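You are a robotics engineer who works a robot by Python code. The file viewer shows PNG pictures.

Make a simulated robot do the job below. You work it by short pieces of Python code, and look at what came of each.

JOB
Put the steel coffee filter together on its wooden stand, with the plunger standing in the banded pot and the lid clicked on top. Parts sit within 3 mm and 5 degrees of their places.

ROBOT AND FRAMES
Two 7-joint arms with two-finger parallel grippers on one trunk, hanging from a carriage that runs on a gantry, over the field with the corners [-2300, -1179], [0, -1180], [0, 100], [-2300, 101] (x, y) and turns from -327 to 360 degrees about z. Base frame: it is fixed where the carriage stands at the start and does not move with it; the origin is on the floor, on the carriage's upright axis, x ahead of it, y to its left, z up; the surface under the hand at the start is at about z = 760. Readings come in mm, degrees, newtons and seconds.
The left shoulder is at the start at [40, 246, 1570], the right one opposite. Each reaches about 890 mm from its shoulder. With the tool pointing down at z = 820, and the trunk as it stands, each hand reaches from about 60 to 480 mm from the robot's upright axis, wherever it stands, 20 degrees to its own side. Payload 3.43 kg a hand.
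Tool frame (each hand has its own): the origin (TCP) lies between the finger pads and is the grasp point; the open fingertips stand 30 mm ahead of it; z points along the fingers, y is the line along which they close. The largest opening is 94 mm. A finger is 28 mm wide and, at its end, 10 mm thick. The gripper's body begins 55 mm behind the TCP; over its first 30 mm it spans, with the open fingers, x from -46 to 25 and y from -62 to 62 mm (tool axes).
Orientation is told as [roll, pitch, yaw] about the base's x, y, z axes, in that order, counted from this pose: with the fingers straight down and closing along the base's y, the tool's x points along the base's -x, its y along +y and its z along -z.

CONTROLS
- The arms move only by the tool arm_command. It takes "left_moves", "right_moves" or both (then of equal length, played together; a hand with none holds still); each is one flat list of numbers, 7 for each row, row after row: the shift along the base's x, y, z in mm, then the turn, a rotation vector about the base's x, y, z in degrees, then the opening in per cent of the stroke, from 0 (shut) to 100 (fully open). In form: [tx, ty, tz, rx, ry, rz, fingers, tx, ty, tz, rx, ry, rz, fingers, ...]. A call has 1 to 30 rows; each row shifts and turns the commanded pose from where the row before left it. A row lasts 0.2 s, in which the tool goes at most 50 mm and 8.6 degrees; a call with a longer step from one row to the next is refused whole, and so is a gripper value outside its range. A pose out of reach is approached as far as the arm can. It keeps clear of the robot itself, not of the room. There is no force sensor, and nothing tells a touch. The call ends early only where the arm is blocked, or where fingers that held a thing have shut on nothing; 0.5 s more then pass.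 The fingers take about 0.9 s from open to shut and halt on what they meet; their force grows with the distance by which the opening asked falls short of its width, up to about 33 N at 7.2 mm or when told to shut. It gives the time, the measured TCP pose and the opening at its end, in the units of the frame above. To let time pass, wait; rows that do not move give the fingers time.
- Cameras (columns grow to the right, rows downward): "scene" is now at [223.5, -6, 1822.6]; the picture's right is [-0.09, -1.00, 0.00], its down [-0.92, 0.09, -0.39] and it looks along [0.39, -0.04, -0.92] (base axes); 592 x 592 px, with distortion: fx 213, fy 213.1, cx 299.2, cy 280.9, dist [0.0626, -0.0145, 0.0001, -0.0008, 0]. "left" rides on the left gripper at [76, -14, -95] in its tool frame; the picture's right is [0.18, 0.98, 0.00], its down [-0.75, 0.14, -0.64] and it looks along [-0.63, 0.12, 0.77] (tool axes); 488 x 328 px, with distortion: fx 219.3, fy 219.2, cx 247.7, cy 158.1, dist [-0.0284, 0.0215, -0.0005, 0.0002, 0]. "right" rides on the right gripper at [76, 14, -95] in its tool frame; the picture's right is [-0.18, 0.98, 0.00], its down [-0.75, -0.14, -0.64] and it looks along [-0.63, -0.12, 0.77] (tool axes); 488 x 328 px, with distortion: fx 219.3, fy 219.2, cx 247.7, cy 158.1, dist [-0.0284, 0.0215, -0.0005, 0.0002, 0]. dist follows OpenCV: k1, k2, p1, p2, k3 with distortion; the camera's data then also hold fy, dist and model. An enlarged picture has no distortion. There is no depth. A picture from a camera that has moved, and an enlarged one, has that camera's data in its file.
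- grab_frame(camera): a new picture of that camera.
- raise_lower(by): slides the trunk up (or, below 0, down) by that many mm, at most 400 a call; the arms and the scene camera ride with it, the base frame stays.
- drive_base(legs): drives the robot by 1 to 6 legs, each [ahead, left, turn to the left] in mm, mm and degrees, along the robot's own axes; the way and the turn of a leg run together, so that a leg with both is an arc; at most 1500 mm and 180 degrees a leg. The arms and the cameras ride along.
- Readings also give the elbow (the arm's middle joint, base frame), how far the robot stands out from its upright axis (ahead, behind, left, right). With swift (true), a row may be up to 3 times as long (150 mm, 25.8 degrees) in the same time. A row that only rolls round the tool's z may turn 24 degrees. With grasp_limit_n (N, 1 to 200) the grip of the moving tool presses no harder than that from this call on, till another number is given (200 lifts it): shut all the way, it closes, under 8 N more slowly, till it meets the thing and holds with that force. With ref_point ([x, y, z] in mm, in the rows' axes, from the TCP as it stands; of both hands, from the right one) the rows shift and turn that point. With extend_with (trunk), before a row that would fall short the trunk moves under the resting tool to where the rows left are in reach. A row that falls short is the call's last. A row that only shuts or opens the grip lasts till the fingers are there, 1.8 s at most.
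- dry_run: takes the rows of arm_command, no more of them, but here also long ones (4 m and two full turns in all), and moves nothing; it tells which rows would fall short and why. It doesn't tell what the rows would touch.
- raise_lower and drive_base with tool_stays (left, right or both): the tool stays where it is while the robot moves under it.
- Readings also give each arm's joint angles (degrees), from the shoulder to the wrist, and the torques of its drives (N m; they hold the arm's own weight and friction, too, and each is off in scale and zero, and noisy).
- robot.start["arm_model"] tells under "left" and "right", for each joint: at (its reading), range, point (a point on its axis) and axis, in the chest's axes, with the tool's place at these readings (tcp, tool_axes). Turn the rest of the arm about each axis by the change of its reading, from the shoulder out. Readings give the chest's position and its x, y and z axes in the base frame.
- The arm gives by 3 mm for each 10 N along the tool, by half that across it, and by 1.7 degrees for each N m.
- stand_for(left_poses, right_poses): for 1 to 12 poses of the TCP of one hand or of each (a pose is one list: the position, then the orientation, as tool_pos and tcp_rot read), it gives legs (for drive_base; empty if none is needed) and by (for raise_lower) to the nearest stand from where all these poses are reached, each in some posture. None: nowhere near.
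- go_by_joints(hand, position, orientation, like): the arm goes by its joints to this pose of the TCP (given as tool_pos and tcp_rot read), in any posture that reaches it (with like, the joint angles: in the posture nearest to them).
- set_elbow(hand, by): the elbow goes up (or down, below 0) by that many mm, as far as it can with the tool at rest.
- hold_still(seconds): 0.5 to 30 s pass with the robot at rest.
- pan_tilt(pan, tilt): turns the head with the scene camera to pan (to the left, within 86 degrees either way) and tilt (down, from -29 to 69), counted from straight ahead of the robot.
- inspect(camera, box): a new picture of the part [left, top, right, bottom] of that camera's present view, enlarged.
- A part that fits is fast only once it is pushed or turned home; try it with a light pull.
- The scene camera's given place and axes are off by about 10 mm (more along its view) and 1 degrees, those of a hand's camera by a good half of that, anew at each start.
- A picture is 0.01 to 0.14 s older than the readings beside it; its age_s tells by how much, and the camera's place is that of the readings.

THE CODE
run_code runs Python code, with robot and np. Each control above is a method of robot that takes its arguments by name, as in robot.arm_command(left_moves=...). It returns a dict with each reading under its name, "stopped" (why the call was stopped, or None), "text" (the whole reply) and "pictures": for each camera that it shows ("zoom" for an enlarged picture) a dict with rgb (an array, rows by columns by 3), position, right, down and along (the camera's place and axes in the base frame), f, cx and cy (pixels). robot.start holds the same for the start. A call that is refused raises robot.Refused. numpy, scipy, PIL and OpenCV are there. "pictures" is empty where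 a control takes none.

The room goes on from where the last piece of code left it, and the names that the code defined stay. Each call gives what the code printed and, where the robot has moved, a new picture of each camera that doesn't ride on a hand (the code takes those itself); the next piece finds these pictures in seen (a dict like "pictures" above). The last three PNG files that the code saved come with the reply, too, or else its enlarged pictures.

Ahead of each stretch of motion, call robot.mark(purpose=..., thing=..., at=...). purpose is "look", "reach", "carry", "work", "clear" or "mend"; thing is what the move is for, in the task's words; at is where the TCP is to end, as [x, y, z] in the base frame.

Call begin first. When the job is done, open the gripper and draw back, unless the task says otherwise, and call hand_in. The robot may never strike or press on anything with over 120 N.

Request:
begin()

```text
The code runs in /workdir/runs/start0.
clock: 0.0
left_tool_pos: [414.8, 205.2, 1026.4]
left_tcp_rot: [0.0, 0.0, 0.2]
left_finger_gap: 94.2
left_joint angles: [-2.5, 0.7, -7.9, 95.5, 6.5, -92.9, 1.4]
left_joint torques: [9.22, -1.49, -0.24, 8.87, -0.04, -0.06, 0.16]
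left_elbow: [56.2, 244.5, 1230.3]
right_tool_pos: [517.3, -223.4, 1089.3]
right_tcp_rot: [0.0, 0.1, 0.0]
right_finger_gap: 94.0
right_joint angles: [14.7, -0.7, -2.6, 85.1, 0.0, -99.8, 2.6]
right_joint torques: [16.09, -0.25, -0.79, 9.28, -0.05, -0.17, 0.27]
right_elbow: [155.1, -241.0, 1250.2]
trunk travel left (down, up): [-723.0, 58.0]
robot x, y, heading: [-2.8, 3.1, 0.2]
stands out: [563.0, 94.0, 305.0, 304.0]
chest position: [-0.1, -1.2, 1568.7]
chest axes: [[1.0, 0.0, 0.0], [0.0, 1.0, 0.0], [0.0, 0.0, 1.0]]
head pan, tilt: [-5.4, 67.1]
at 0 s; pictures: scene
```

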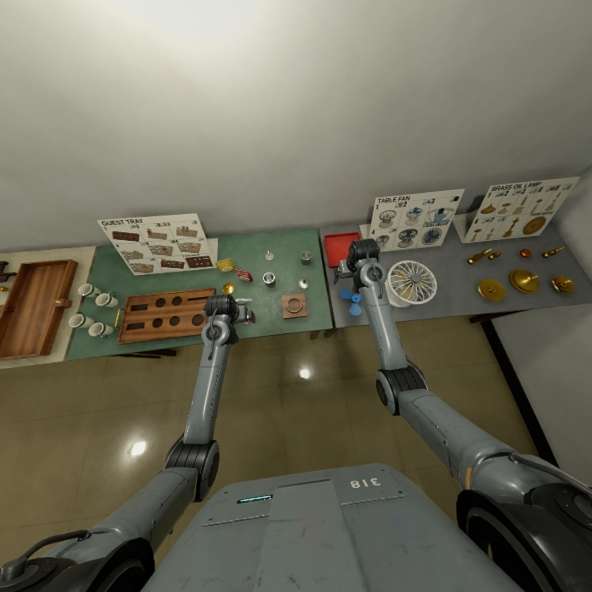

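```python
from PIL import Image
r=robot.inspect(camera="scene", box=[220,230,330,340])
z=r['pictures']['zoom']
print({k:v for k,v in z.items() if k!='rgb'}, z['rgb'].shape)
print(robot.start.keys())
print({k:v for k,v in robot.start['pictures']['scene'].items() if k!='rgb'})
r=robot.inspect(camera="scene", box=[90,200,230,340])
r=robot.inspect(camera="scene", box=[320,170,480,330])
```

```text
{'position': array([ 223.5,   -6. , 1822.6]), 'right': array([-0.0944, -0.9955,  0.    ]), 'down': array([-0.9172,  0.087 , -0.3889]), 'along': array([ 0.3871, -0.0367, -0.9213]), 'f': 1152.9, 'cx': 425.0, 'cy': 273.9, 'age_s': 0.017} (592, 592, 3)
dict_keys(['stopped', 'text', 'clock', 'left_tool_pos', 'left_tcp_rot', 'left_finger_gap', 'left_joint angles', 'left_joint torques', 'left_elbow', 'right_tool_pos', 'right_tcp_rot', 'right_finger_gap', 'right_joint angles', 'right_joint torques', 'right_elbow', 'trunk travel left (down, up)', 'robot x, y, heading', 'stands out', 'chest position', 'chest axes', 'head pan, tilt', 'pictures', 'arm_model'])
{'position': array([ 223.5,   -6. , 1822.6]), 'right': array([-0.0944, -0.9955,  0.    ]), 'down': array([-0.9172,  0.087 , -0.3889]), 'along': array([ 0.3871, -0.0367, -0.9213]), 'f': 213.0, 'cx': 299.2, 'cy': 280.9, 'fy': 213.1, 'dist': array([ 0.0626, -0.0145,  0.0001, -0.0008,  0.    ]), 'model': 'radial', 'age_s': 0.017}
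at 0 s; pictures: 002_zoom.png, 003_zoom.png, 004_zoom.png
```

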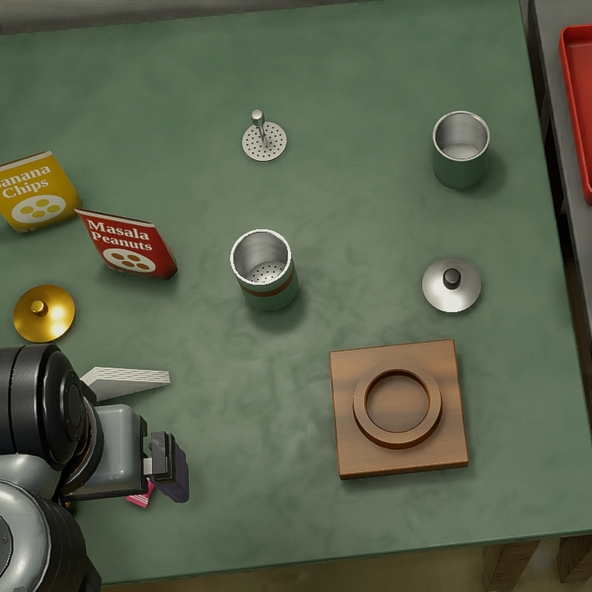

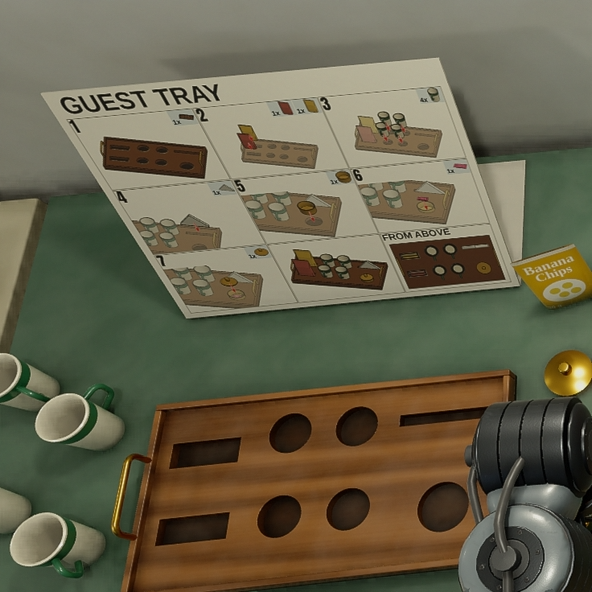

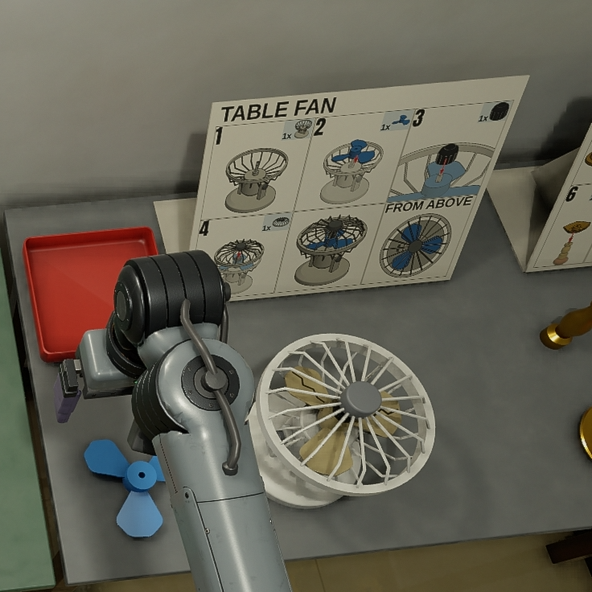

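```python
Z={}
def zoom(name,cam,box):
    r=robot.inspect(camera=cam, box=box)
    Z[name]=r['pictures']['zoom']
    return Z[name]
zoom('a','scene',[250,240,300,290])
zoom('b','scene',[285,243,335,293])
zoom('c','scene',[270,280,320,330])
for k in 'abc': print({a:v for a,v in Z[k].items() if a!='rgb'})
```

```text
{'position': array([ 223.5,   -6. , 1822.6]), 'right': array([-0.0944, -0.9955,  0.    ]), 'down': array([-0.9172,  0.087 , -0.3889]), 'along': array([ 0.3871, -0.0367, -0.9213]), 'f': 2528.6, 'cx': 581.9, 'cy': 484.4, 'age_s': 0.017}
{'position': array([ 223.5,   -6. , 1822.6]), 'right': array([-0.0944, -0.9955,  0.    ]), 'down': array([-0.9172,  0.087 , -0.3889]), 'along': array([ 0.3871, -0.0367, -0.9213]), 'f': 2528.6, 'cx': 168.0, 'cy': 448.6, 'age_s': 0.017}
{'position': array([ 223.5,   -6. , 1822.6]), 'right': array([-0.0944, -0.9955,  0.    ]), 'down': array([-0.9172,  0.087 , -0.3889]), 'along': array([ 0.3871, -0.0367, -0.9213]), 'f': 2524.4, 'cx': 345.5, 'cy': 11.8, 'age_s': 0.017}
at 0 s; pictures: 005_zoom.png, 006_zoom.png, 007_zoom.png
```

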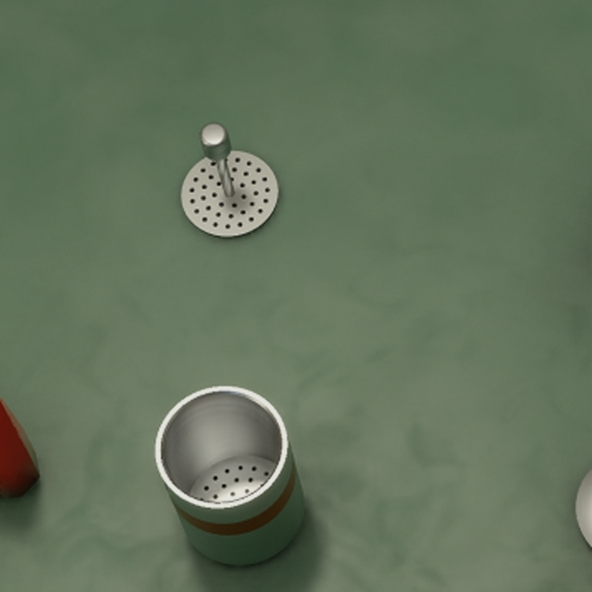

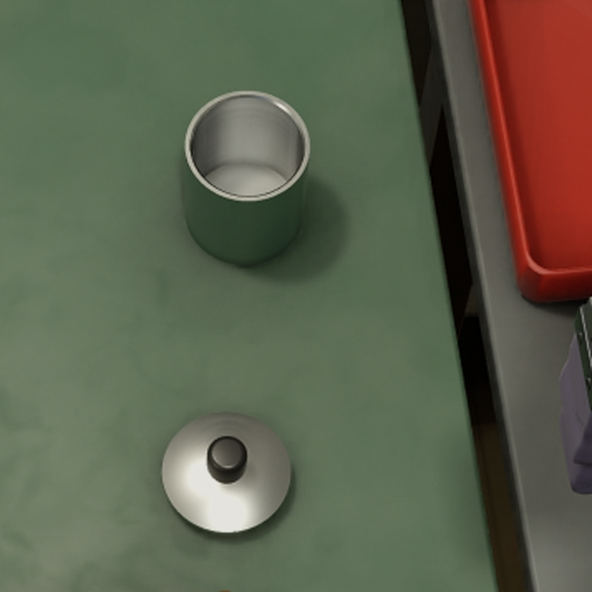

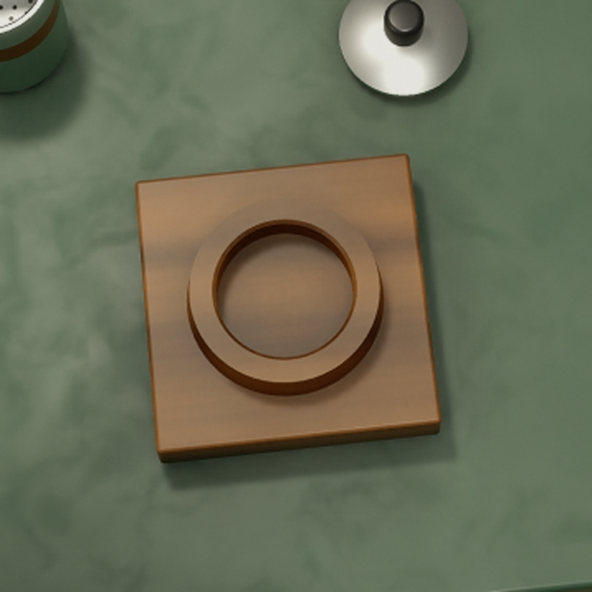

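```python
L0=robot.grab_frame(camera='left')['pictures']['left']
R0=robot.grab_frame(camera='right')['pictures']['right']
for p in (L0,R0): print({a:v for a,v in p.items() if a!='rgb'})
Image.fromarray(L0['rgb']).resize((976,656),Image.LANCZOS).save('L0.png')
Image.fromarray(R0['rgb']).resize((976,656),Image.LANCZOS).save('R0.png')
print(robot.start['arm_model'])
```

```text
{'position': array([ 338.5,  190.3, 1120.6]), 'right': array([-1.845e-01,  9.828e-01,  9.000e-04]), 'down': array([0.7539, 0.1409, 0.6417]), 'along': array([ 0.6307,  0.1191, -0.7669]), 'f': 219.3, 'cx': 247.7, 'cy': 158.1, 'fy': 219.2, 'dist': array([-0.0284,  0.0215, -0.0005,  0.0002,  0.    ]), 'model': 'radial', 'age_s': 0.037}
{'position': array([ 439.7, -209.9, 1188. ]), 'right': array([0.1832, 0.983 , 0.    ]), 'down': array([ 0.7541, -0.1406,  0.6416]), 'along': array([ 0.6308, -0.1175, -0.7671]), 'f': 219.3, 'cx': 247.7, 'cy': 158.1, 'fy': 219.2, 'dist': array([-0.0284,  0.0215, -0.0005,  0.0002,  0.    ]), 'model': 'radial', 'age_s': 0.016}
{'left': {'at': [-2.54, 0.68, -7.88, 95.48, 6.47, -92.89, 1.44], 'range': [[-66.0, 170.0], [-23.0, 147.0], [-147.0, 147.0], [2.0, 144.0], [-84.0, 84.0], [-115.0, 115.0], [-172.0, 172.0]], 'point': [[40.0, 173.2, 0.0], [40.0, 246.2, 0.0], [35.5, 247.4, -101.5], [55.9, 245.9, -339.8], [337.5, 206.9, -356.9], [415.5, 204.9, -353.0], [415.5, 204.9, -408.0]], 'axis': [[0.0, -1.0, 0.0], [0.999, 0.0, -0.0443], [0.0443, -0.0119, 0.9989], [-0.1376, -0.9905, -0.0057], [-0.0504, 0.0013, 0.9987], [-0.0252, -0.9997, 0.0], [0.0, 0.0, 1.0]], 'slides': [False, False, False, False, False, False, False], 'tcp': [415.5, 204.9, -543.0], 'tool_axes': [[-1.0, 0.0, 0.0], [0.0, 1.0, 0.0], [0.0, 0.0, -1.0]]}, 'right': {'at': [14.68, -0.67, -2.56, 85.1, -0.01, -99.79, 2.65], 'range':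 [[-66.0, 170.0], [-23.0, 147.0], [-147.0, 147.0], [2.0, 144.0], [-84.0, 84.0], [-115.0, 115.0], [-172.0, 172.0]], 'point': [[40.0, -173.2, 0.0], [40.0, -246.2, 0.0], [65.8, -245.0, -98.3], [156.1, -240.8, -319.8], [440.0, -227.7, -302.5], [516.9, -224.1, -289.2], [516.9, -224.1, -344.2]], 'axis': [[0.0, -1.0, 0.0], [-0.9674, 0.0, -0.2534], [0.2534, 0.0117, -0.9673], [0.0461, -0.9989, 0.0], [0.1699, 0.0079, -0.9854], [0.0463, -0.9989, 0.0], [0.0, 0.0, -1.0]], 'slides': [False, False, False, False, False, False, False], 'tcp': [516.9, -224.1, -479.2], 'tool_axes': [[-1.0, -0.0001, 0.0], [-0.0001, 1.0, 0.0], [0.0, 0.0, -1.0]]}}
at 0 s; pictures: L0.png, R0.png
```

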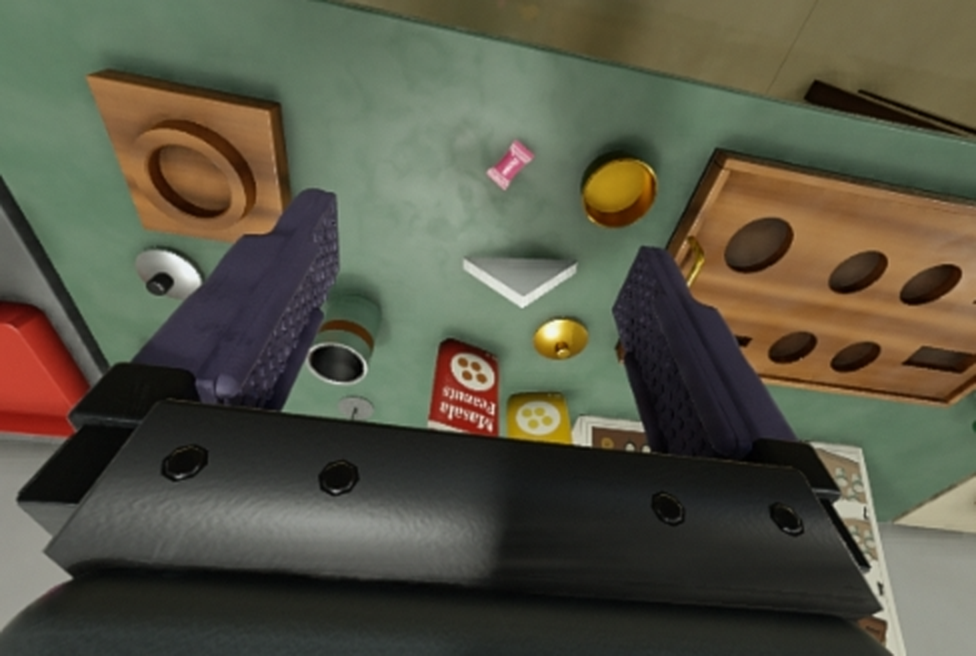

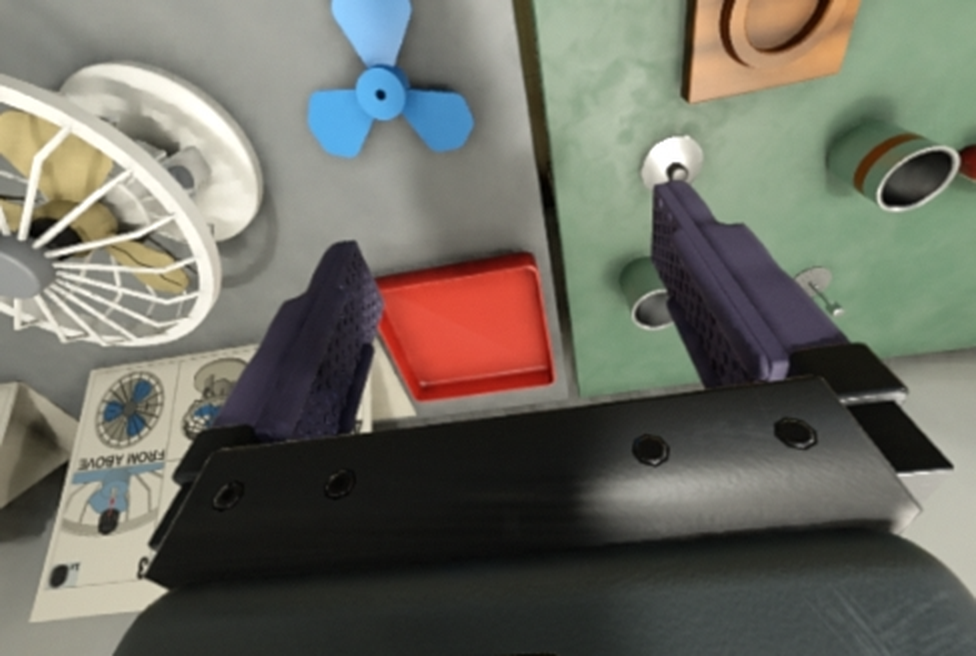

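```python
import cv2
def ray(p,u,v):
    f=p['f']; fy=p.get('fy',f)
    if 'dist' in p:
        K=np.array([[f,0,p['cx']],[0,fy,p['cy']],[0,0,1]])
        xy=cv2.undistortPoints(np.array([[[u,v]]],float),K,np.array(p['dist'],float))[0,0]
    else:
        xy=np.array([(u-p['cx'])/f,(v-p['cy'])/fy])
    d=xy[0]*np.array(p['right'])+xy[1]*np.array(p['down'])+np.array(p['along'])
    return np.array(p['position'],float), d/np.linalg.norm(d)
def onz(p,u,v,z):
    o,d=ray(p,u,v); return o+d*(z-o[2])/d[2]
def proj(p,P):
    P=np.atleast_2d(np.array(P,float))-np.array(p['position'])
    c=np.stack([P@np.array(p['right']),P@np.array(p['down']),P@np.array(p['along'])],1)
    x=c[:,0]/c[:,2]; y=c[:,1]/c[:,2]
    if 'dist' in p:
        k1,k2,p1,p2,k3=p['dist']; r2=x*x+y*y; s=1+k1*r2+k2*r2*r2+k3*r2**3
        x,y=x*s+2*p1*x*y+p2*(r2+2*x*x), y*s+p1*(r2+2*y*y)+2*p2*x*y
    return np.stack([p['f']*x+p['cx'],p.get('fy',p['f'])*y+p['cy']],1)
def tri(obs):
    A=np.zeros((3,3));b=np.zeros(3)
    rs=[ray(*o) for o in obs]
    for o,d in rs:
        M=np.eye(3)-np.outer(d,d);A+=M;b+=M@o
    P=np.linalg.solve(A,b)
    return P,[round(float(np.linalg.norm(np.cross(P-o,d))),2) for o,d in rs]
zoom('l1','left',[35,25,155,155])
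zoom('r1','right',[300,0,440,120])
zoom('r2','right',[380,50,488,170])
for k in ('l1','r1','r2'): print(Z[k]['rgb'].shape,{a:v for a,v in Z[k].items() if a!='rgb'})
```

```text
(327, 488, 3) {'position': array([ 338.5,  190.3, 1120.6]), 'right': array([-1.845e-01,  9.828e-01,  9.000e-04]), 'down': array([0.7539, 0.1409, 0.6417]), 'along': array([ 0.6307,  0.1191, -0.7669]), 'f': 547.3, 'cx': 627.6, 'cy': 335.0, 'age_s': 0.037}
(327, 488, 3) {'position': array([ 439.7, -209.9, 1188. ]), 'right': array([0.1832, 0.983 , 0.    ]), 'down': array([ 0.7541, -0.1406,  0.6416]), 'along': array([ 0.6308, -0.1175, -0.7671]), 'f': 591.9, 'cx': -88.5, 'cy': 430.4, 'age_s': 0.016}
(327, 488, 3) {'position': array([ 439.7, -209.9, 1188. ]), 'right': array([0.1832, 0.983 , 0.    ]), 'down': array([ 0.7541, -0.1406,  0.6416]), 'along': array([ 0.6308, -0.1175, -0.7671]), 'f': 592.7, 'cx': -206.3, 'cy': 294.7, 'age_s': 0.016}
at 0 s; pictures: 010_zoom.png, 011_zoom.png, 012_zoom.png
```

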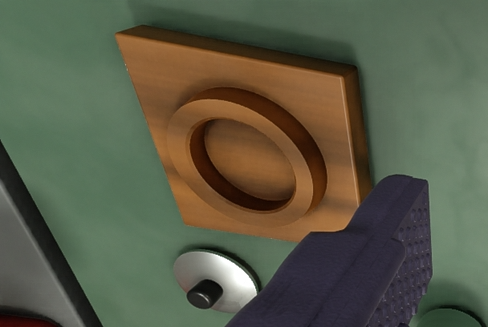

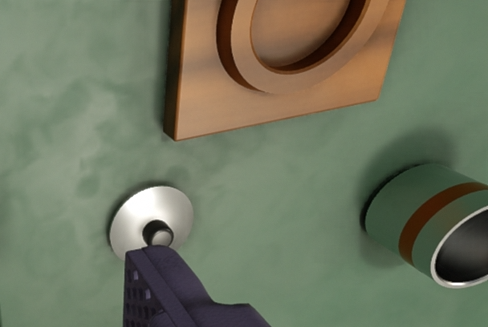

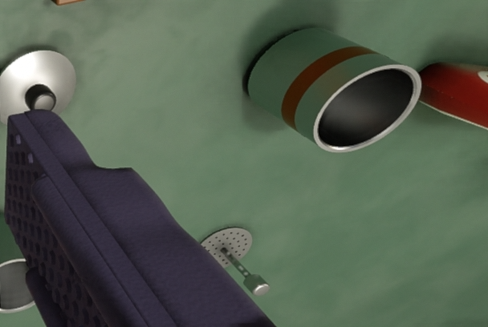

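```python
np.set_printoptions(precision=1,suppress=True)
# stand top corners: scene c: TL(137,184) [far,left], TR(408,154) [far,right], BR(440,423), BL(158,452)
print('far-right',tri([(Z['c'],408,154),(Z['l1'],185,225),(Z['r1'],176,140)]))
print('far-left',tri([(Z['c'],136,184),(Z['r1'],379,99)]))
print('near-right',tri([(Z['c'],440,423),(Z['l1'],115,34)]))
print('near-left',tri([(Z['c'],158,452),(Z['l1'],343,75)]))
print('lid knob top',tri([(Z['b'],227,453),(Z['l1'],199,299),(Z['r1'],161,238)]))
print('banded rim',tri([(Z['a'],222,447),(Z['r2'],367,108),(L0,337/2,363/2)]))
print('plunger top',tri([(Z['a'],213,134),(Z['r2'],262,289)]))
print('plunger disc',tri([(Z['a'],230,194),(Z['r2'],224,249),(L0,355/2,409/2)]))
print('plain rim',tri([(Z['b'],247,145),(R0,657/2,308/2)]))
for nm,k,(u,v) in [('stand ring','c',(285,289)),('lid','b',(227,472)),('plain base','b',(243,210)),('banded base','a',(243,505)),('plunger','a',(230,194))]:
    print(nm,onz(Z[k],u,v,760))
```

```text
far-right (array([573.5, -67.4, 793.2]), [12.8, 4.65, 8.37])
far-left (array([572.9,  49.4, 796.2]), [9.9, 9.9])
near-right (array([461.5, -69.8, 789.3]), [7.66, 7.66])
near-left (array([461.7,  47.3, 784.6]), [7.51, 7.51])
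lid knob top (array([635.3, -73. , 796.3]), [13.75, 5.51, 9.01])
banded rim (array([653.5, 103.9, 842.2]), [12.2, 9.3, 4.24])
plunger top (array([826.5, 110.4, 812.5]), [11.12, 11.12])
plunger disc (array([816. , 102.1, 769. ]), [13.23, 11.48, 5.6])
plain rim (array([789.9, -91.1, 802.5]), [10.48, 10.48])
stand ring [541.7  -9.6 760. ]
lid [656.  -73.9 760. ]
plain base [789.1 -95.4 760. ]
banded base [674.4 106.  760. ]
plunger [836.3 105.3 760. ]
at 0 s; pictures: none, as the robot has not moved
```

```python
from scipy.spatial.transform import Rotation as Rot
from scipy.optimize import least_squares
for yaw in (0,40):
    poses=[[780,-92,815,0,0,yaw],[780,-92,920,0,0,yaw],[525,-10,830,0,0,yaw],[525,-10,1030,0,0,yaw],[655,104,825,0,0,yaw],[818,103,820,0,0,yaw],[818,103,930,0,0,yaw],[636,-73,795,0,0,yaw]]
    print(yaw,robot.stand_for(right_poses=poses))
AM=robot.start['arm_model']['right']
def fk(q,AM=AM):
    T=np.eye(4); pts=[]
    for i in range(7):
        a=np.array(AM['axis'][i]);a=a/np.linalg.norm(a);p=np.array(AM['point'][i])
        pts.append(T[:3,:3]@p+T[:3,3])
        R=Rot.from_rotvec(a*np.radians(q[i]-AM['at'][i])).as_matrix()
        M=np.eye(4);M[:3,:3]=R;M[:3,3]=p-R@p;T=T@M
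    return T[:3,:3]@np.array(AM['tcp'])+T[:3,3], T[:3,:3]@np.array(AM['tool_axes']).T, np.array(pts)
R0m=np.diag([-1.,1,-1])
def Rtool(rpy): return Rot.from_euler('xyz',rpy,degrees=True).as_matrix()@R0m
rng=np.array(AM['range'])
def ik(P,rpy,chest,head,q0):
    Rc=Rot.from_euler('z',head,degrees=True).as_matrix()
    Pl=Rc.T@(np.array(P)-chest);Rl=Rc.T@Rtool(rpy)
    def f(q):
        p,R,_=fk(q)
        return np.r_[p-Pl,300*Rot.from_matrix(R@Rl.T).as_rotvec(),0.003*(q-q0),0.3*((q-rng.mean(1))/(rng[:,1]-rng[:,0])*2)**3]
    s=least_squares(f,np.clip(q0,rng[:,0]+1,rng[:,1]-1),bounds=(rng[:,0],rng[:,1]))
    return s.x,np.linalg.norm(s.fun[:6]),Rc@fk(s.x)[2][3]+chest
for head,dz,cy in ((45,-300,90),(50,-250,90),(55,-220,60)):
    print(head,dz)
    q=np.array(AM['at'])
    for P in poses:
        q,e,el=ik(P[:3],P[3:],np.array([0,cy,1569+dz]),head,q)
        print(P,q,round(e,1),el)
```

```text
0 {'stopped': None, 'text': 'legs: [[0.0, 75.0, 0.0], [0.0, 0.0, 60.0]]\nby: -500.0', 'legs': [[0.0, 75.0, 0.0], [0.0, 0.0, 60.0]], 'by': -500.0, 'pictures': {}}
40 {'stopped': None, 'text': 'legs: [[0.0, 97.3, 0.0], [0.0, 0.0, 60.0]]\nby: -500.0', 'legs': [[0.0, 97.3, 0.0], [0.0, 0.0, 60.0]], 'by': -500.0, 'pictures': {}}
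45 -300
[780, -92, 815, 0, 0, 40] [ 24.3  25.7  46.2  59.6 -16.7 -94.5 -29.8] 0.0 [ 420.6  -74.3 1008.6]
[780, -92, 920, 0, 0, 40] [  28.    25.7   46.6   72.5  -13.1 -110.   -34.3] 0.0 [ 432.2  -62.6 1018.2]
[525, -10, 830, 0, 0, 40] [  -9.6   -2.7   32.6  118.8    8.8 -109.5  -35.9] 0.0 [181.2 -78.  930.1]
[525, -10, 1030, 0, 0, 40] [  -7.6   -5.7   36.6  140.2   -0.1 -115.   -31.9] 109.1 [177.6 -59.  929.7]
[655, 104, 825, 0, 0, 40] [  14.2    7.4   23.3   89.     4.1 -105.   -23.3] 0.0 [319.6 -17.8 951.9]
[818, 103, 820, 0, 0, 40] [ 45.6  22.8  20.8  34.9   0.5 -84.7 -26. ] 0.0 [ 472.5   14.3 1074.3]
[818, 103, 930, 0, 0, 40] [  44.8   22.6   20.9   53.6    0.7 -102.7  -26.1] 0.0 [ 470.2   13.4 1070.9]
[636, -73, 795, 0, 0, 40] [   4.9    5.5   46.8   95.2    0.7 -102.6  -42.7] 0.0 [277.  -59.3 937. ]
50 -250
[780, -92, 815, 0, 0, 40] [ 18.8  28.4  52.5  53.6 -20.1 -87.  -27.6] 0.0 [ 425.3  -70.6 1054.1]
[780, -92, 920, 0, 0, 40] [  21.9   26.2   56.    70.3  -18.8 -104.4  -31.5] 0.0 [ 427.4  -52.5 1054.1]
[525, -10, 830, 0, 0, 40] [ -10.2   -8.9   43.   114.4    2.7 -100.9  -36.4] 0.0 [166.3 -45.8 982.2]
[525, -10, 1030, 0, 0, 40] [  -8.6   -8.6   44.3  138.    -0.1 -115.   -34.9] 75.4 [173.6 -40.9 981.2]
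[655, 104, 825, 0, 0, 40] [ 10.    6.7  30.4  86.2   4.3 -98.3 -25.3] 0.0 [311.1  -8.1 994.1]
[818, 103, 820, 0, 0, 40] [ 41.8  26.5  26.7  29.7   0.7 -77.9 -27.6] 0.0 [ 480.4   25.  1116.3]
[818, 103, 930, 0, 0, 40] [ 37.7  24.7  28.1  54.5   1.2 -98.5 -27.9] 0.0 [ 465.6   21.2 1097.3]
[636, -73, 795, 0, 0, 40] [  3.    4.   55.4  90.1  -2.7 -95.1 -42.8] 0.0 [274.9 -42.  984.2]
55 -220
[780, -92, 815, 0, 0, 40] [ 15.1  28.9  56.1  51.1 -20.5 -82.8 -25.4] 0.0 [ 429.3  -80.9 1079.2]
[780, -92, 920, 0, 0, 40] [  17.9   25.6   61.1   69.8  -20.9 -101.2  -28.5] 0.0 [ 424.7  -61.  1074.1]
[525, -10, 830, 0, 0, 40] [ -9.6 -12.   48.8 111.2  -5.8 -95.9 -29.1] 0.0 [ 165.1  -50.2 1014. ]
[525, -10, 1030, 0, 0, 40] [  -9.1  -10.    47.   136.4   -0.  -115.   -32.7] 55.1 [ 176.3  -54.4 1012.2]
[655, 104, 825, 0, 0, 40] [  8.8   6.3  34.1  83.    4.  -93.8 -23.6] 0.0 [ 313.5  -17.  1022.1]
[818, 103, 820, 0, 0, 40] [ 42.6  30.2  28.8  20.4   0.4 -70.9 -26.1] 0.0 [ 497.1   21.4 1157.6]
[818, 103, 930, 0, 0, 40] [ 34.3  25.8  32.4  53.3   1.1 -95.2 -26.6] 0.0 [ 466.7   13.8 1118.1]
[636, -73, 795, 0, 0, 40] [  1.7   2.9  59.5  87.2  -5.5 -90.6 -39. ] 0.0 [ 275.5  -52.1 1012.6]
at 0 s; pictures: scene
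```

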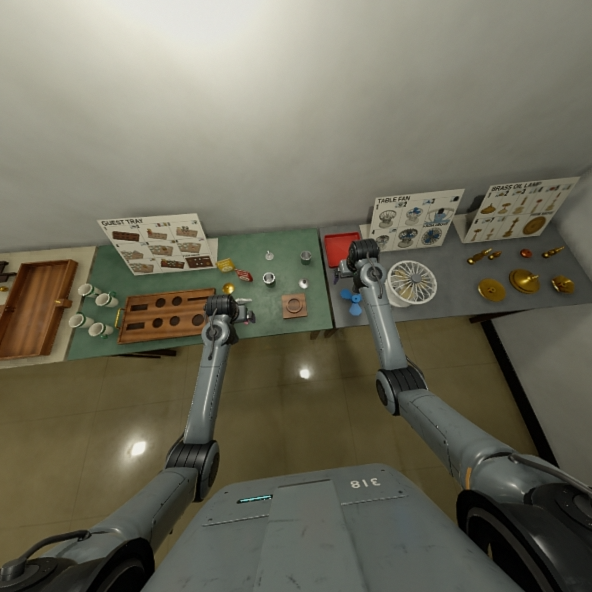

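```python
def snap(name,cam,P,half,base=None):
    """enlarged picture round the 3-D point P (half: mm)"""
    if base is None: base=robot.grab_frame(camera=cam)['pictures'][cam]
    P=np.array(P,float)
    pts=np.array([P+half*np.array(d) for d in [(1,0,0),(-1,0,0),(0,1,0),(0,-1,0),(0,0,1),(0,0,-1),(.7,.7,0),(.7,-.7,0),(-.7,.7,0),(-.7,-.7,0)]])
    uv=proj(base,pts);H,W=base['rgb'].shape[:2]
    lo=np.clip(uv.min(0),0,[W-12,H-12]);hi=np.clip(uv.max(0),12,[W,H])
    r=robot.inspect(camera=cam,box=[int(lo[0]),int(lo[1]),int(hi[0]),int(hi[1])])
    p=r['pictures']['zoom'];p['cam']=cam;Z[name]=p
    return p
def sheet(names,fn,cols=2,scale=1.0):
    ims=[Z[n]['rgb'] if isinstance(n,str) else n for n in names]
    ims=[cv2.resize(np.ascontiguousarray(i),None,fx=scale,fy=scale,interpolation=cv2.INTER_CUBIC) for i in ims]
    h=max(i.shape[0] for i in ims);w=max(i.shape[1] for i in ims);rows=(len(ims)+cols-1)//cols
    S=np.zeros((rows*h,cols*w,3),np.uint8)
    for k,i in enumerate(ims): S[(k//cols)*h:(k//cols)*h+i.shape[0],(k%cols)*w:(k%cols)*w+i.shape[1]]=i
    Image.fromarray(S).save(fn)
r=robot.inspect(camera='right',box=[150,70,400,230]);print(r.keys(), r['text']);Z['R0_fingers']=r['pictures']['zoom']
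snap('R0_band','right',[655,104,800],55,R0);snap('R0_lid','right',[636,-73,775],40,R0);snap('R0_plain','right',[780,-92,790],55,R0);snap('R0_pl','right',[812,104,790],50,R0);snap('R0_stand','right',[545,-10,780],60,R0)
snap('L0_band','left',[655,104,800],55,L0);snap('L0_lid','left',[636,-73,775],40,L0);snap('L0_stand','left',[520,-10,780],85,L0);snap('L0_pl','left',[812,104,770],50,L0)
sheet(['R0_band','R0_lid','R0_plain','R0_pl','R0_stand','R0_fingers'],'s1.png')
sheet(['L0_band','L0_lid','L0_stand','L0_pl'],'s2.png')
```

```text
dict_keys(['stopped', 'text', '1.94 times; it has an f, cx and cy of its own', 'pictures']) 1.94 times; it has an f, cx and cy of its own
at 0 s; pictures: s1.png, s2.png
```

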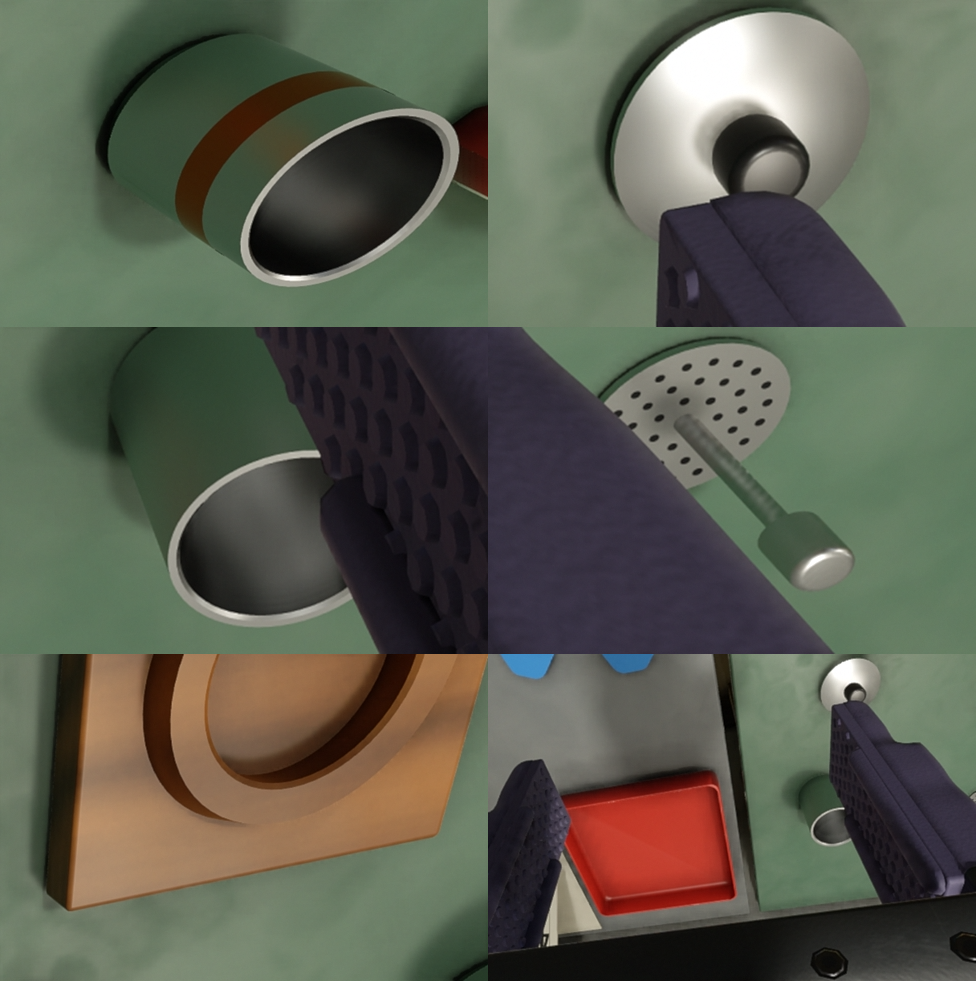

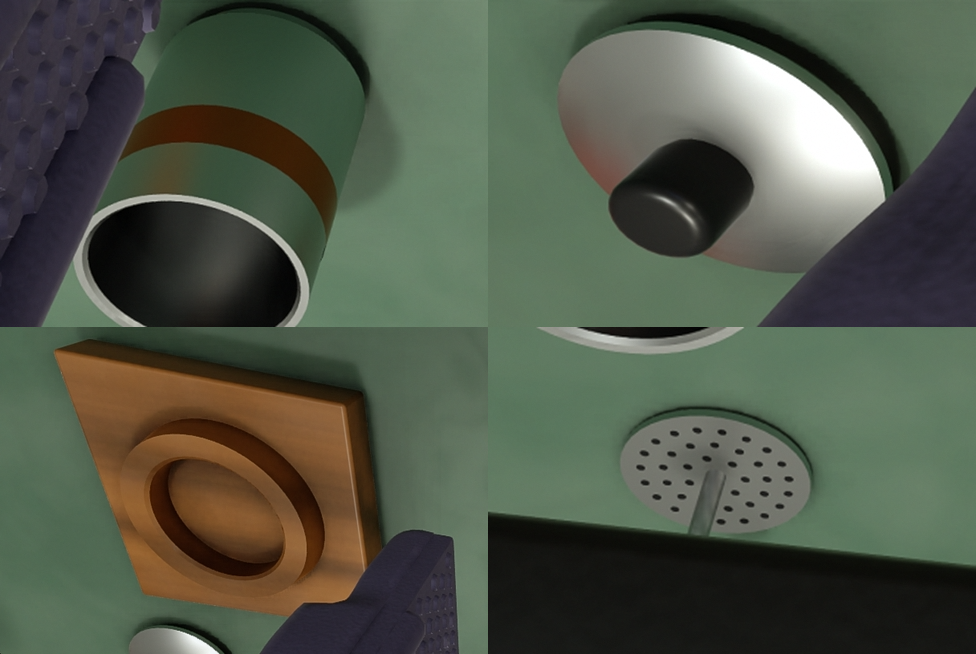

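```python
robot.mark(purpose="reach",thing="plain lower pot",at=[780,-92,820])
r=robot.drive_base(legs=[[0,90,0],[0,0,60]],tool_stays="right")
print(r['text']); last=r
R1=robot.grab_frame(camera='right')['pictures']['right']
print({a:v for a,v in R1.items() if a!='rgb'})
```

```text
clock: 3.5
left_tool_pos: [394.7, 331.0, 1027.6]
left_tcp_rot: [0.1, 0.0, 5.0]
left_finger_gap: 94.2
left_joint angles: [-2.6, 0.7, -7.9, 95.5, 6.5, -92.9, 1.4]
left_joint torques: [10.0, -0.78, -0.44, 8.59, 0.01, -0.08, 0.2]
left_elbow: [32.3, 341.2, 1229.2]
right_tool_pos: [517.4, -223.8, 1089.3]
right_tcp_rot: [0.1, -0.2, 0.4]
right_finger_gap: 94.0
right_joint angles: [11.5, 2.5, 14.8, 88.9, -2.5, -100.5, -7.7]
right_joint torques: [15.01, 3.96, -0.79, 9.47, -0.11, -0.22, 0.27]
right_elbow: [159.4, -164.4, 1243.2]
trunk travel left (down, up): [-723.0, 58.0]
robot x, y, heading: [0.8, 90.7, 5.0]
stands out: [534.0, 94.0, 305.0, 422.0]
chest position: [0.8, 89.4, 1570.5]
chest axes: [[0.996, 0.0894, 0.0], [-0.0894, 0.996, -0.0001], [0.0, 0.0001, 1.0]]
head pan, tilt: [-5.4, 67.1]
cut short: leg 2
{'position': array([ 440.8, -211.8, 1186.1]), 'right': array([0.2, 1. , 0. ]), 'down': array([ 0.8, -0.1,  0.6]), 'along': array([ 0.6, -0.1, -0.8]), 'f': 219.3, 'cx': 247.7, 'cy': 158.1, 'fy': 219.2, 'dist': array([-0.,  0., -0.,  0.,  0.]), 'model': 'radial', 'age_s': 0.029}
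at 4 s; pictures: scene
```

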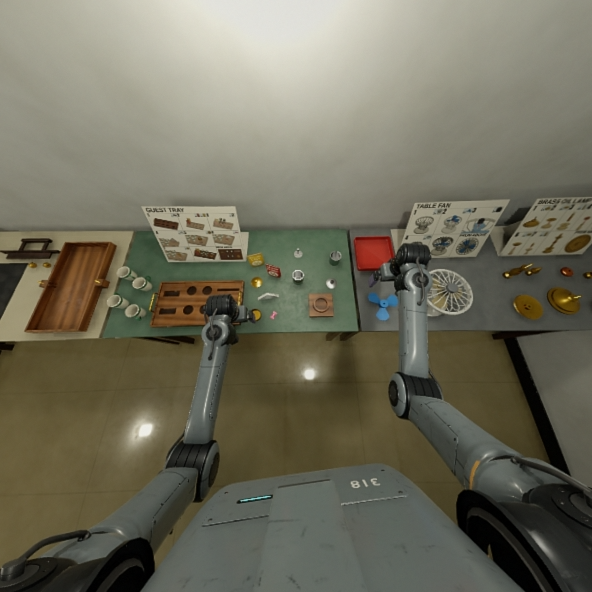

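```python
print({k:v for k,v in last.items() if k not in('pictures','text') and 'joint' not in k})
S1=seen['scene']
snap('S1_stand','scene',[535,-10,780],85,S1);snap('S1_plain','scene',[785,-92,790],60,S1);snap('S1_band','scene',[665,104,800],60,S1);snap('S1_pl','scene',[825,104,790],60,S1);snap('S1_lid','scene',[645,-73,775],60,S1)
sheet(['S1_stand','S1_plain','S1_band','S1_pl'],'s1.png',scale=.7)
poses=[[780,-92,815,0,0,50],[525,-10,830,0,0,50],[655,104,825,0,0,50],[818,103,830,0,0,50]]
print(robot.stand_for(right_poses=poses))
```

```text
{'stopped': None, 'clock': 3.5, 'left_tool_pos': [394.7, 331.0, 1027.6], 'left_tcp_rot': [0.1, 0.0, 5.0], 'left_finger_gap': 94.2, 'left_elbow': [32.3, 341.2, 1229.2], 'right_tool_pos': [517.4, -223.8, 1089.3], 'right_tcp_rot': [0.1, -0.2, 0.4], 'right_finger_gap': 94.0, 'right_elbow': [159.4, -164.4, 1243.2], 'trunk travel left (down, up)': [-723.0, 58.0], 'robot x, y, heading': [0.8, 90.7, 5.0], 'stands out': [534.0, 94.0, 305.0, 422.0], 'chest position': [0.8, 89.4, 1570.5], 'chest axes': [[0.996, 0.0894, 0.0], [-0.0894, 0.996, -0.0001], [0.0, 0.0001, 1.0]], 'head pan, tilt': [-5.4, 67.1], 'cut short': 'leg 2'}
{'stopped': None, 'text': 'legs: [[0.0, 0.0, 60.0]]\nby: -500.0', 'legs': [[0.0, 0.0, 60.0]], 'by': -500.0, 'pictures': {}}
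at 4 s; pictures: scene, s1.png
```

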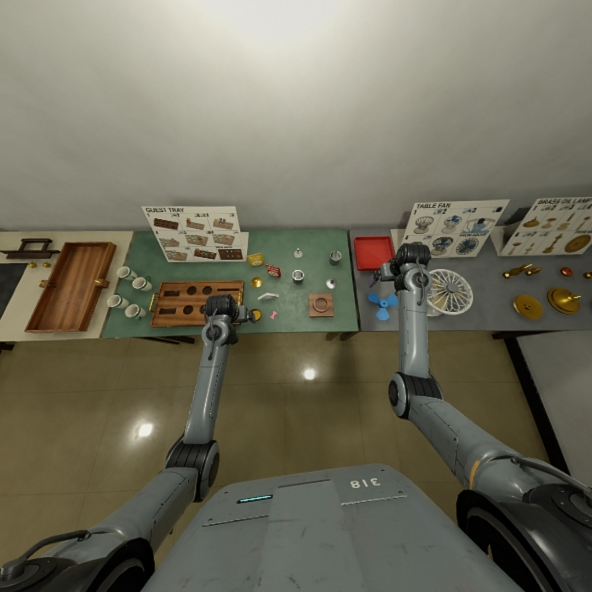

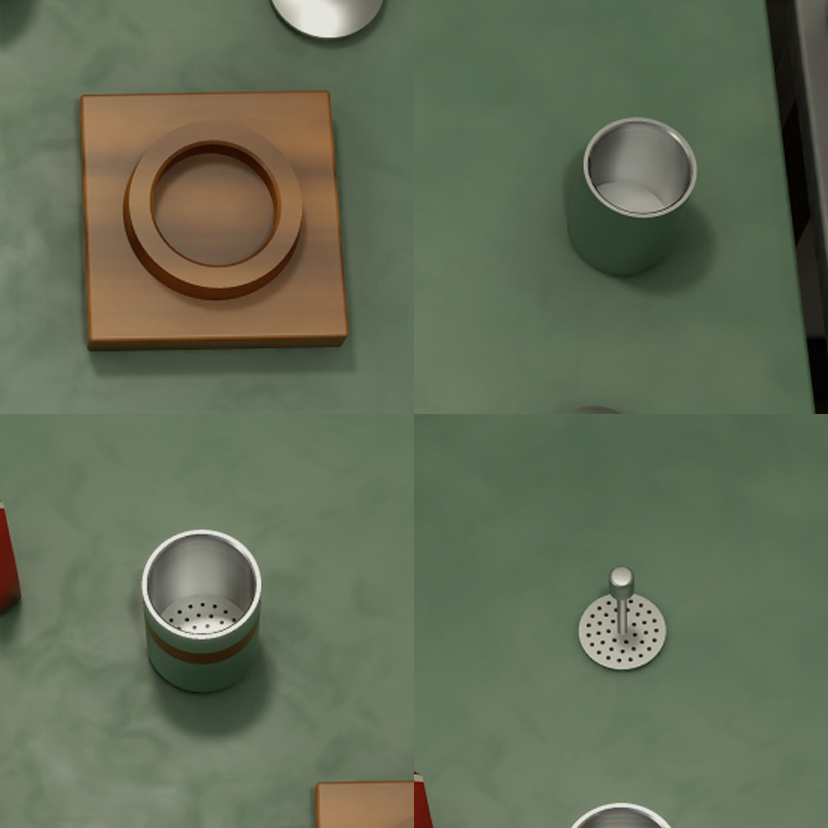

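```python
r=robot.drive_base(legs=[[0,0,55]],tool_stays="right")
print(r['text']); last=r
```

```text
clock: 4.6
left_tool_pos: [385.9, 345.6, 1026.5]
left_tcp_rot: [0.0, 0.0, 7.3]
left_finger_gap: 94.2
left_joint angles: [-2.6, 0.7, -7.9, 95.5, 6.5, -92.9, 1.4]
left_joint torques: [9.73, -0.8, -0.72, 8.58, -0.02, -0.09, 0.2]
left_elbow: [25.1, 343.0, 1228.7]
right_tool_pos: [517.1, -223.4, 1089.3]
right_tcp_rot: [0.2, -0.2, 0.4]
right_finger_gap: 94.0
right_joint angles: [10.0, 2.5, 17.4, 90.8, -2.2, -100.9, -8.4]
right_joint torques: [14.16, 4.53, -1.01, 9.29, -0.06, -0.17, 0.28]
right_elbow: [164.1, -164.6, 1238.8]
trunk travel left (down, up): [-723.0, 58.0]
robot x, y, heading: [1.1, 88.3, 7.4]
stands out: [520.0, 94.0, 305.0, 440.0]
chest position: [0.8, 89.4, 1570.5]
chest axes: [[0.9919, 0.127, 0.0], [-0.127, 0.9919, 0.0], [0.0, 0.0001, 1.0]]
head pan, tilt: [-5.4, 67.1]
cut short: leg 1
at 5 s; pictures: scene
```

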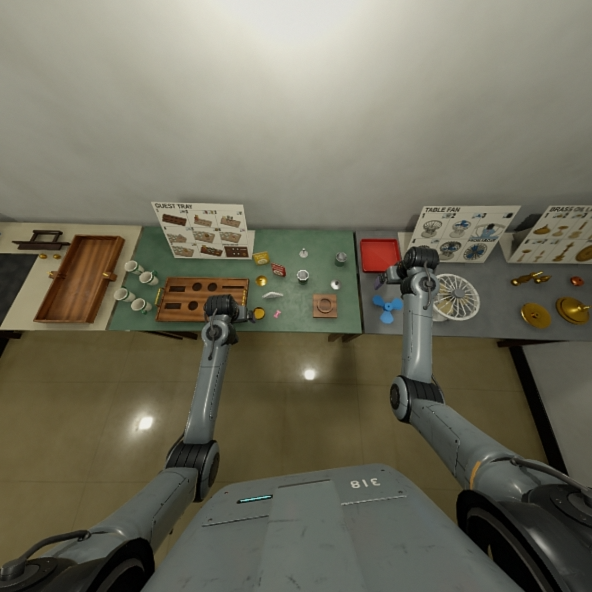

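```python
r=robot.drive_base(legs=[[0,0,52.5]])
print(r['text']); last=r
```

```text
clock: 7.4
left_tool_pos: [28.8, 551.8, 1027.0]
left_tcp_rot: [0.0, 0.0, 60.2]
left_finger_gap: 94.2
left_joint angles: [-2.6, 0.7, -7.9, 95.5, 6.5, -92.9, 1.4]
left_joint torques: [10.01, -0.76, -0.35, 8.42, 0.01, -0.15, 0.23]
left_elbow: [-186.6, 259.3, 1232.0]
right_tool_pos: [561.3, 313.4, 1091.0]
right_tcp_rot: [0.1, -0.2, 53.1]
right_finger_gap: 94.0
right_joint angles: [10.0, 2.5, 17.4, 90.8, -2.2, -100.9, -8.4]
right_joint torques: [14.18, 3.68, -0.68, 9.51, -0.11, -0.09, 0.23]
right_elbow: [298.0, 65.7, 1239.3]
trunk travel left (down, up): [-723.0, 58.0]
robot x, y, heading: [-0.7, 89.1, 60.1]
stands out: [520.0, 94.0, 305.0, 440.0]
chest position: [1.0, 89.4, 1570.5]
chest axes: [[0.4971, 0.8677, 0.0], [-0.8677, 0.4971, -0.0001], [-0.0001, 0.0001, 1.0]]
head pan, tilt: [-5.4, 67.1]
at 7 s; pictures: scene
```

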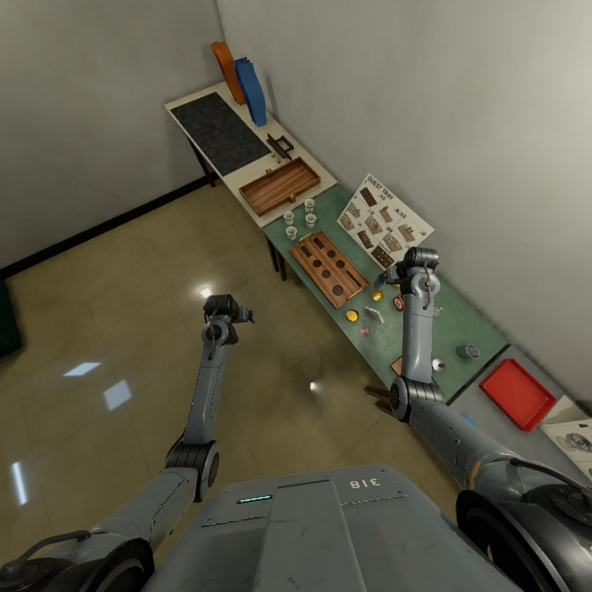

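```python
np.set_printoptions(precision=3,suppress=True)
R2=robot.grab_frame(camera='right')['pictures']['right']
print({a:v for a,v in R2.items() if a!='rgb'})
zoom('fa','right',[130,112,220,172]);zoom('fb','right',[295,82,385,142])
zoom('fa2','right',[70,110,250,230]);zoom('fb2','right',[280,80,460,200])
sheet(['fa','fb'],'s1.png',scale=2,cols=1)
sheet(['fa2','fb2'],'s2.png',scale=2,cols=1)
Image.fromarray(R2['rgb']).resize((976,656),Image.LANCZOS).save('R2.png')
for k in('fa','fb','fa2','fb2'):print(k,Z[k]['f'],Z[k]['cx'],Z[k]['cy'])
def camrel(p,rd):
    R=Rtool(rd['right_tcp_rot']);return R.T@(p['position']-np.array(rd['right_tool_pos'])),R.T@np.array([p['right'],p['down'],p['along']]).T
print(camrel(R0,robot.start));print(camrel(R2,last))
```

```text
{'position': array([ 504.5,  258.4, 1186.4]), 'right': array([-0.678,  0.735,  0.003]), 'down': array([0.564, 0.517, 0.644]), 'along': array([ 0.472,  0.438, -0.765]), 'f': 219.3, 'cx': 247.7, 'cy': 158.1, 'fy': 219.2, 'dist': array([-0.028,  0.021, -0.001,  0.   ,  0.   ]), 'model': 'radial', 'age_s': 0.018}
fa 1178.3 636.8 250.6
fb 1175.1 -254.1 412.4
fa2 588.6 481.8 131.1
fb2 590.0 -87.2 212.6
(array([ 77.772,  13.5  , -98.564]), array([[-0.183, -0.753, -0.632],
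       [ 0.983, -0.141, -0.117],
       [-0.   , -0.643,  0.766]]))
(array([ 77.753,  12.566, -95.65 ]), array([[-0.181, -0.755, -0.631],
       [ 0.983, -0.139, -0.116],
       [-0.   , -0.641,  0.767]]))
at 7 s; pictures: s1.png, s2.png, R2.png
```

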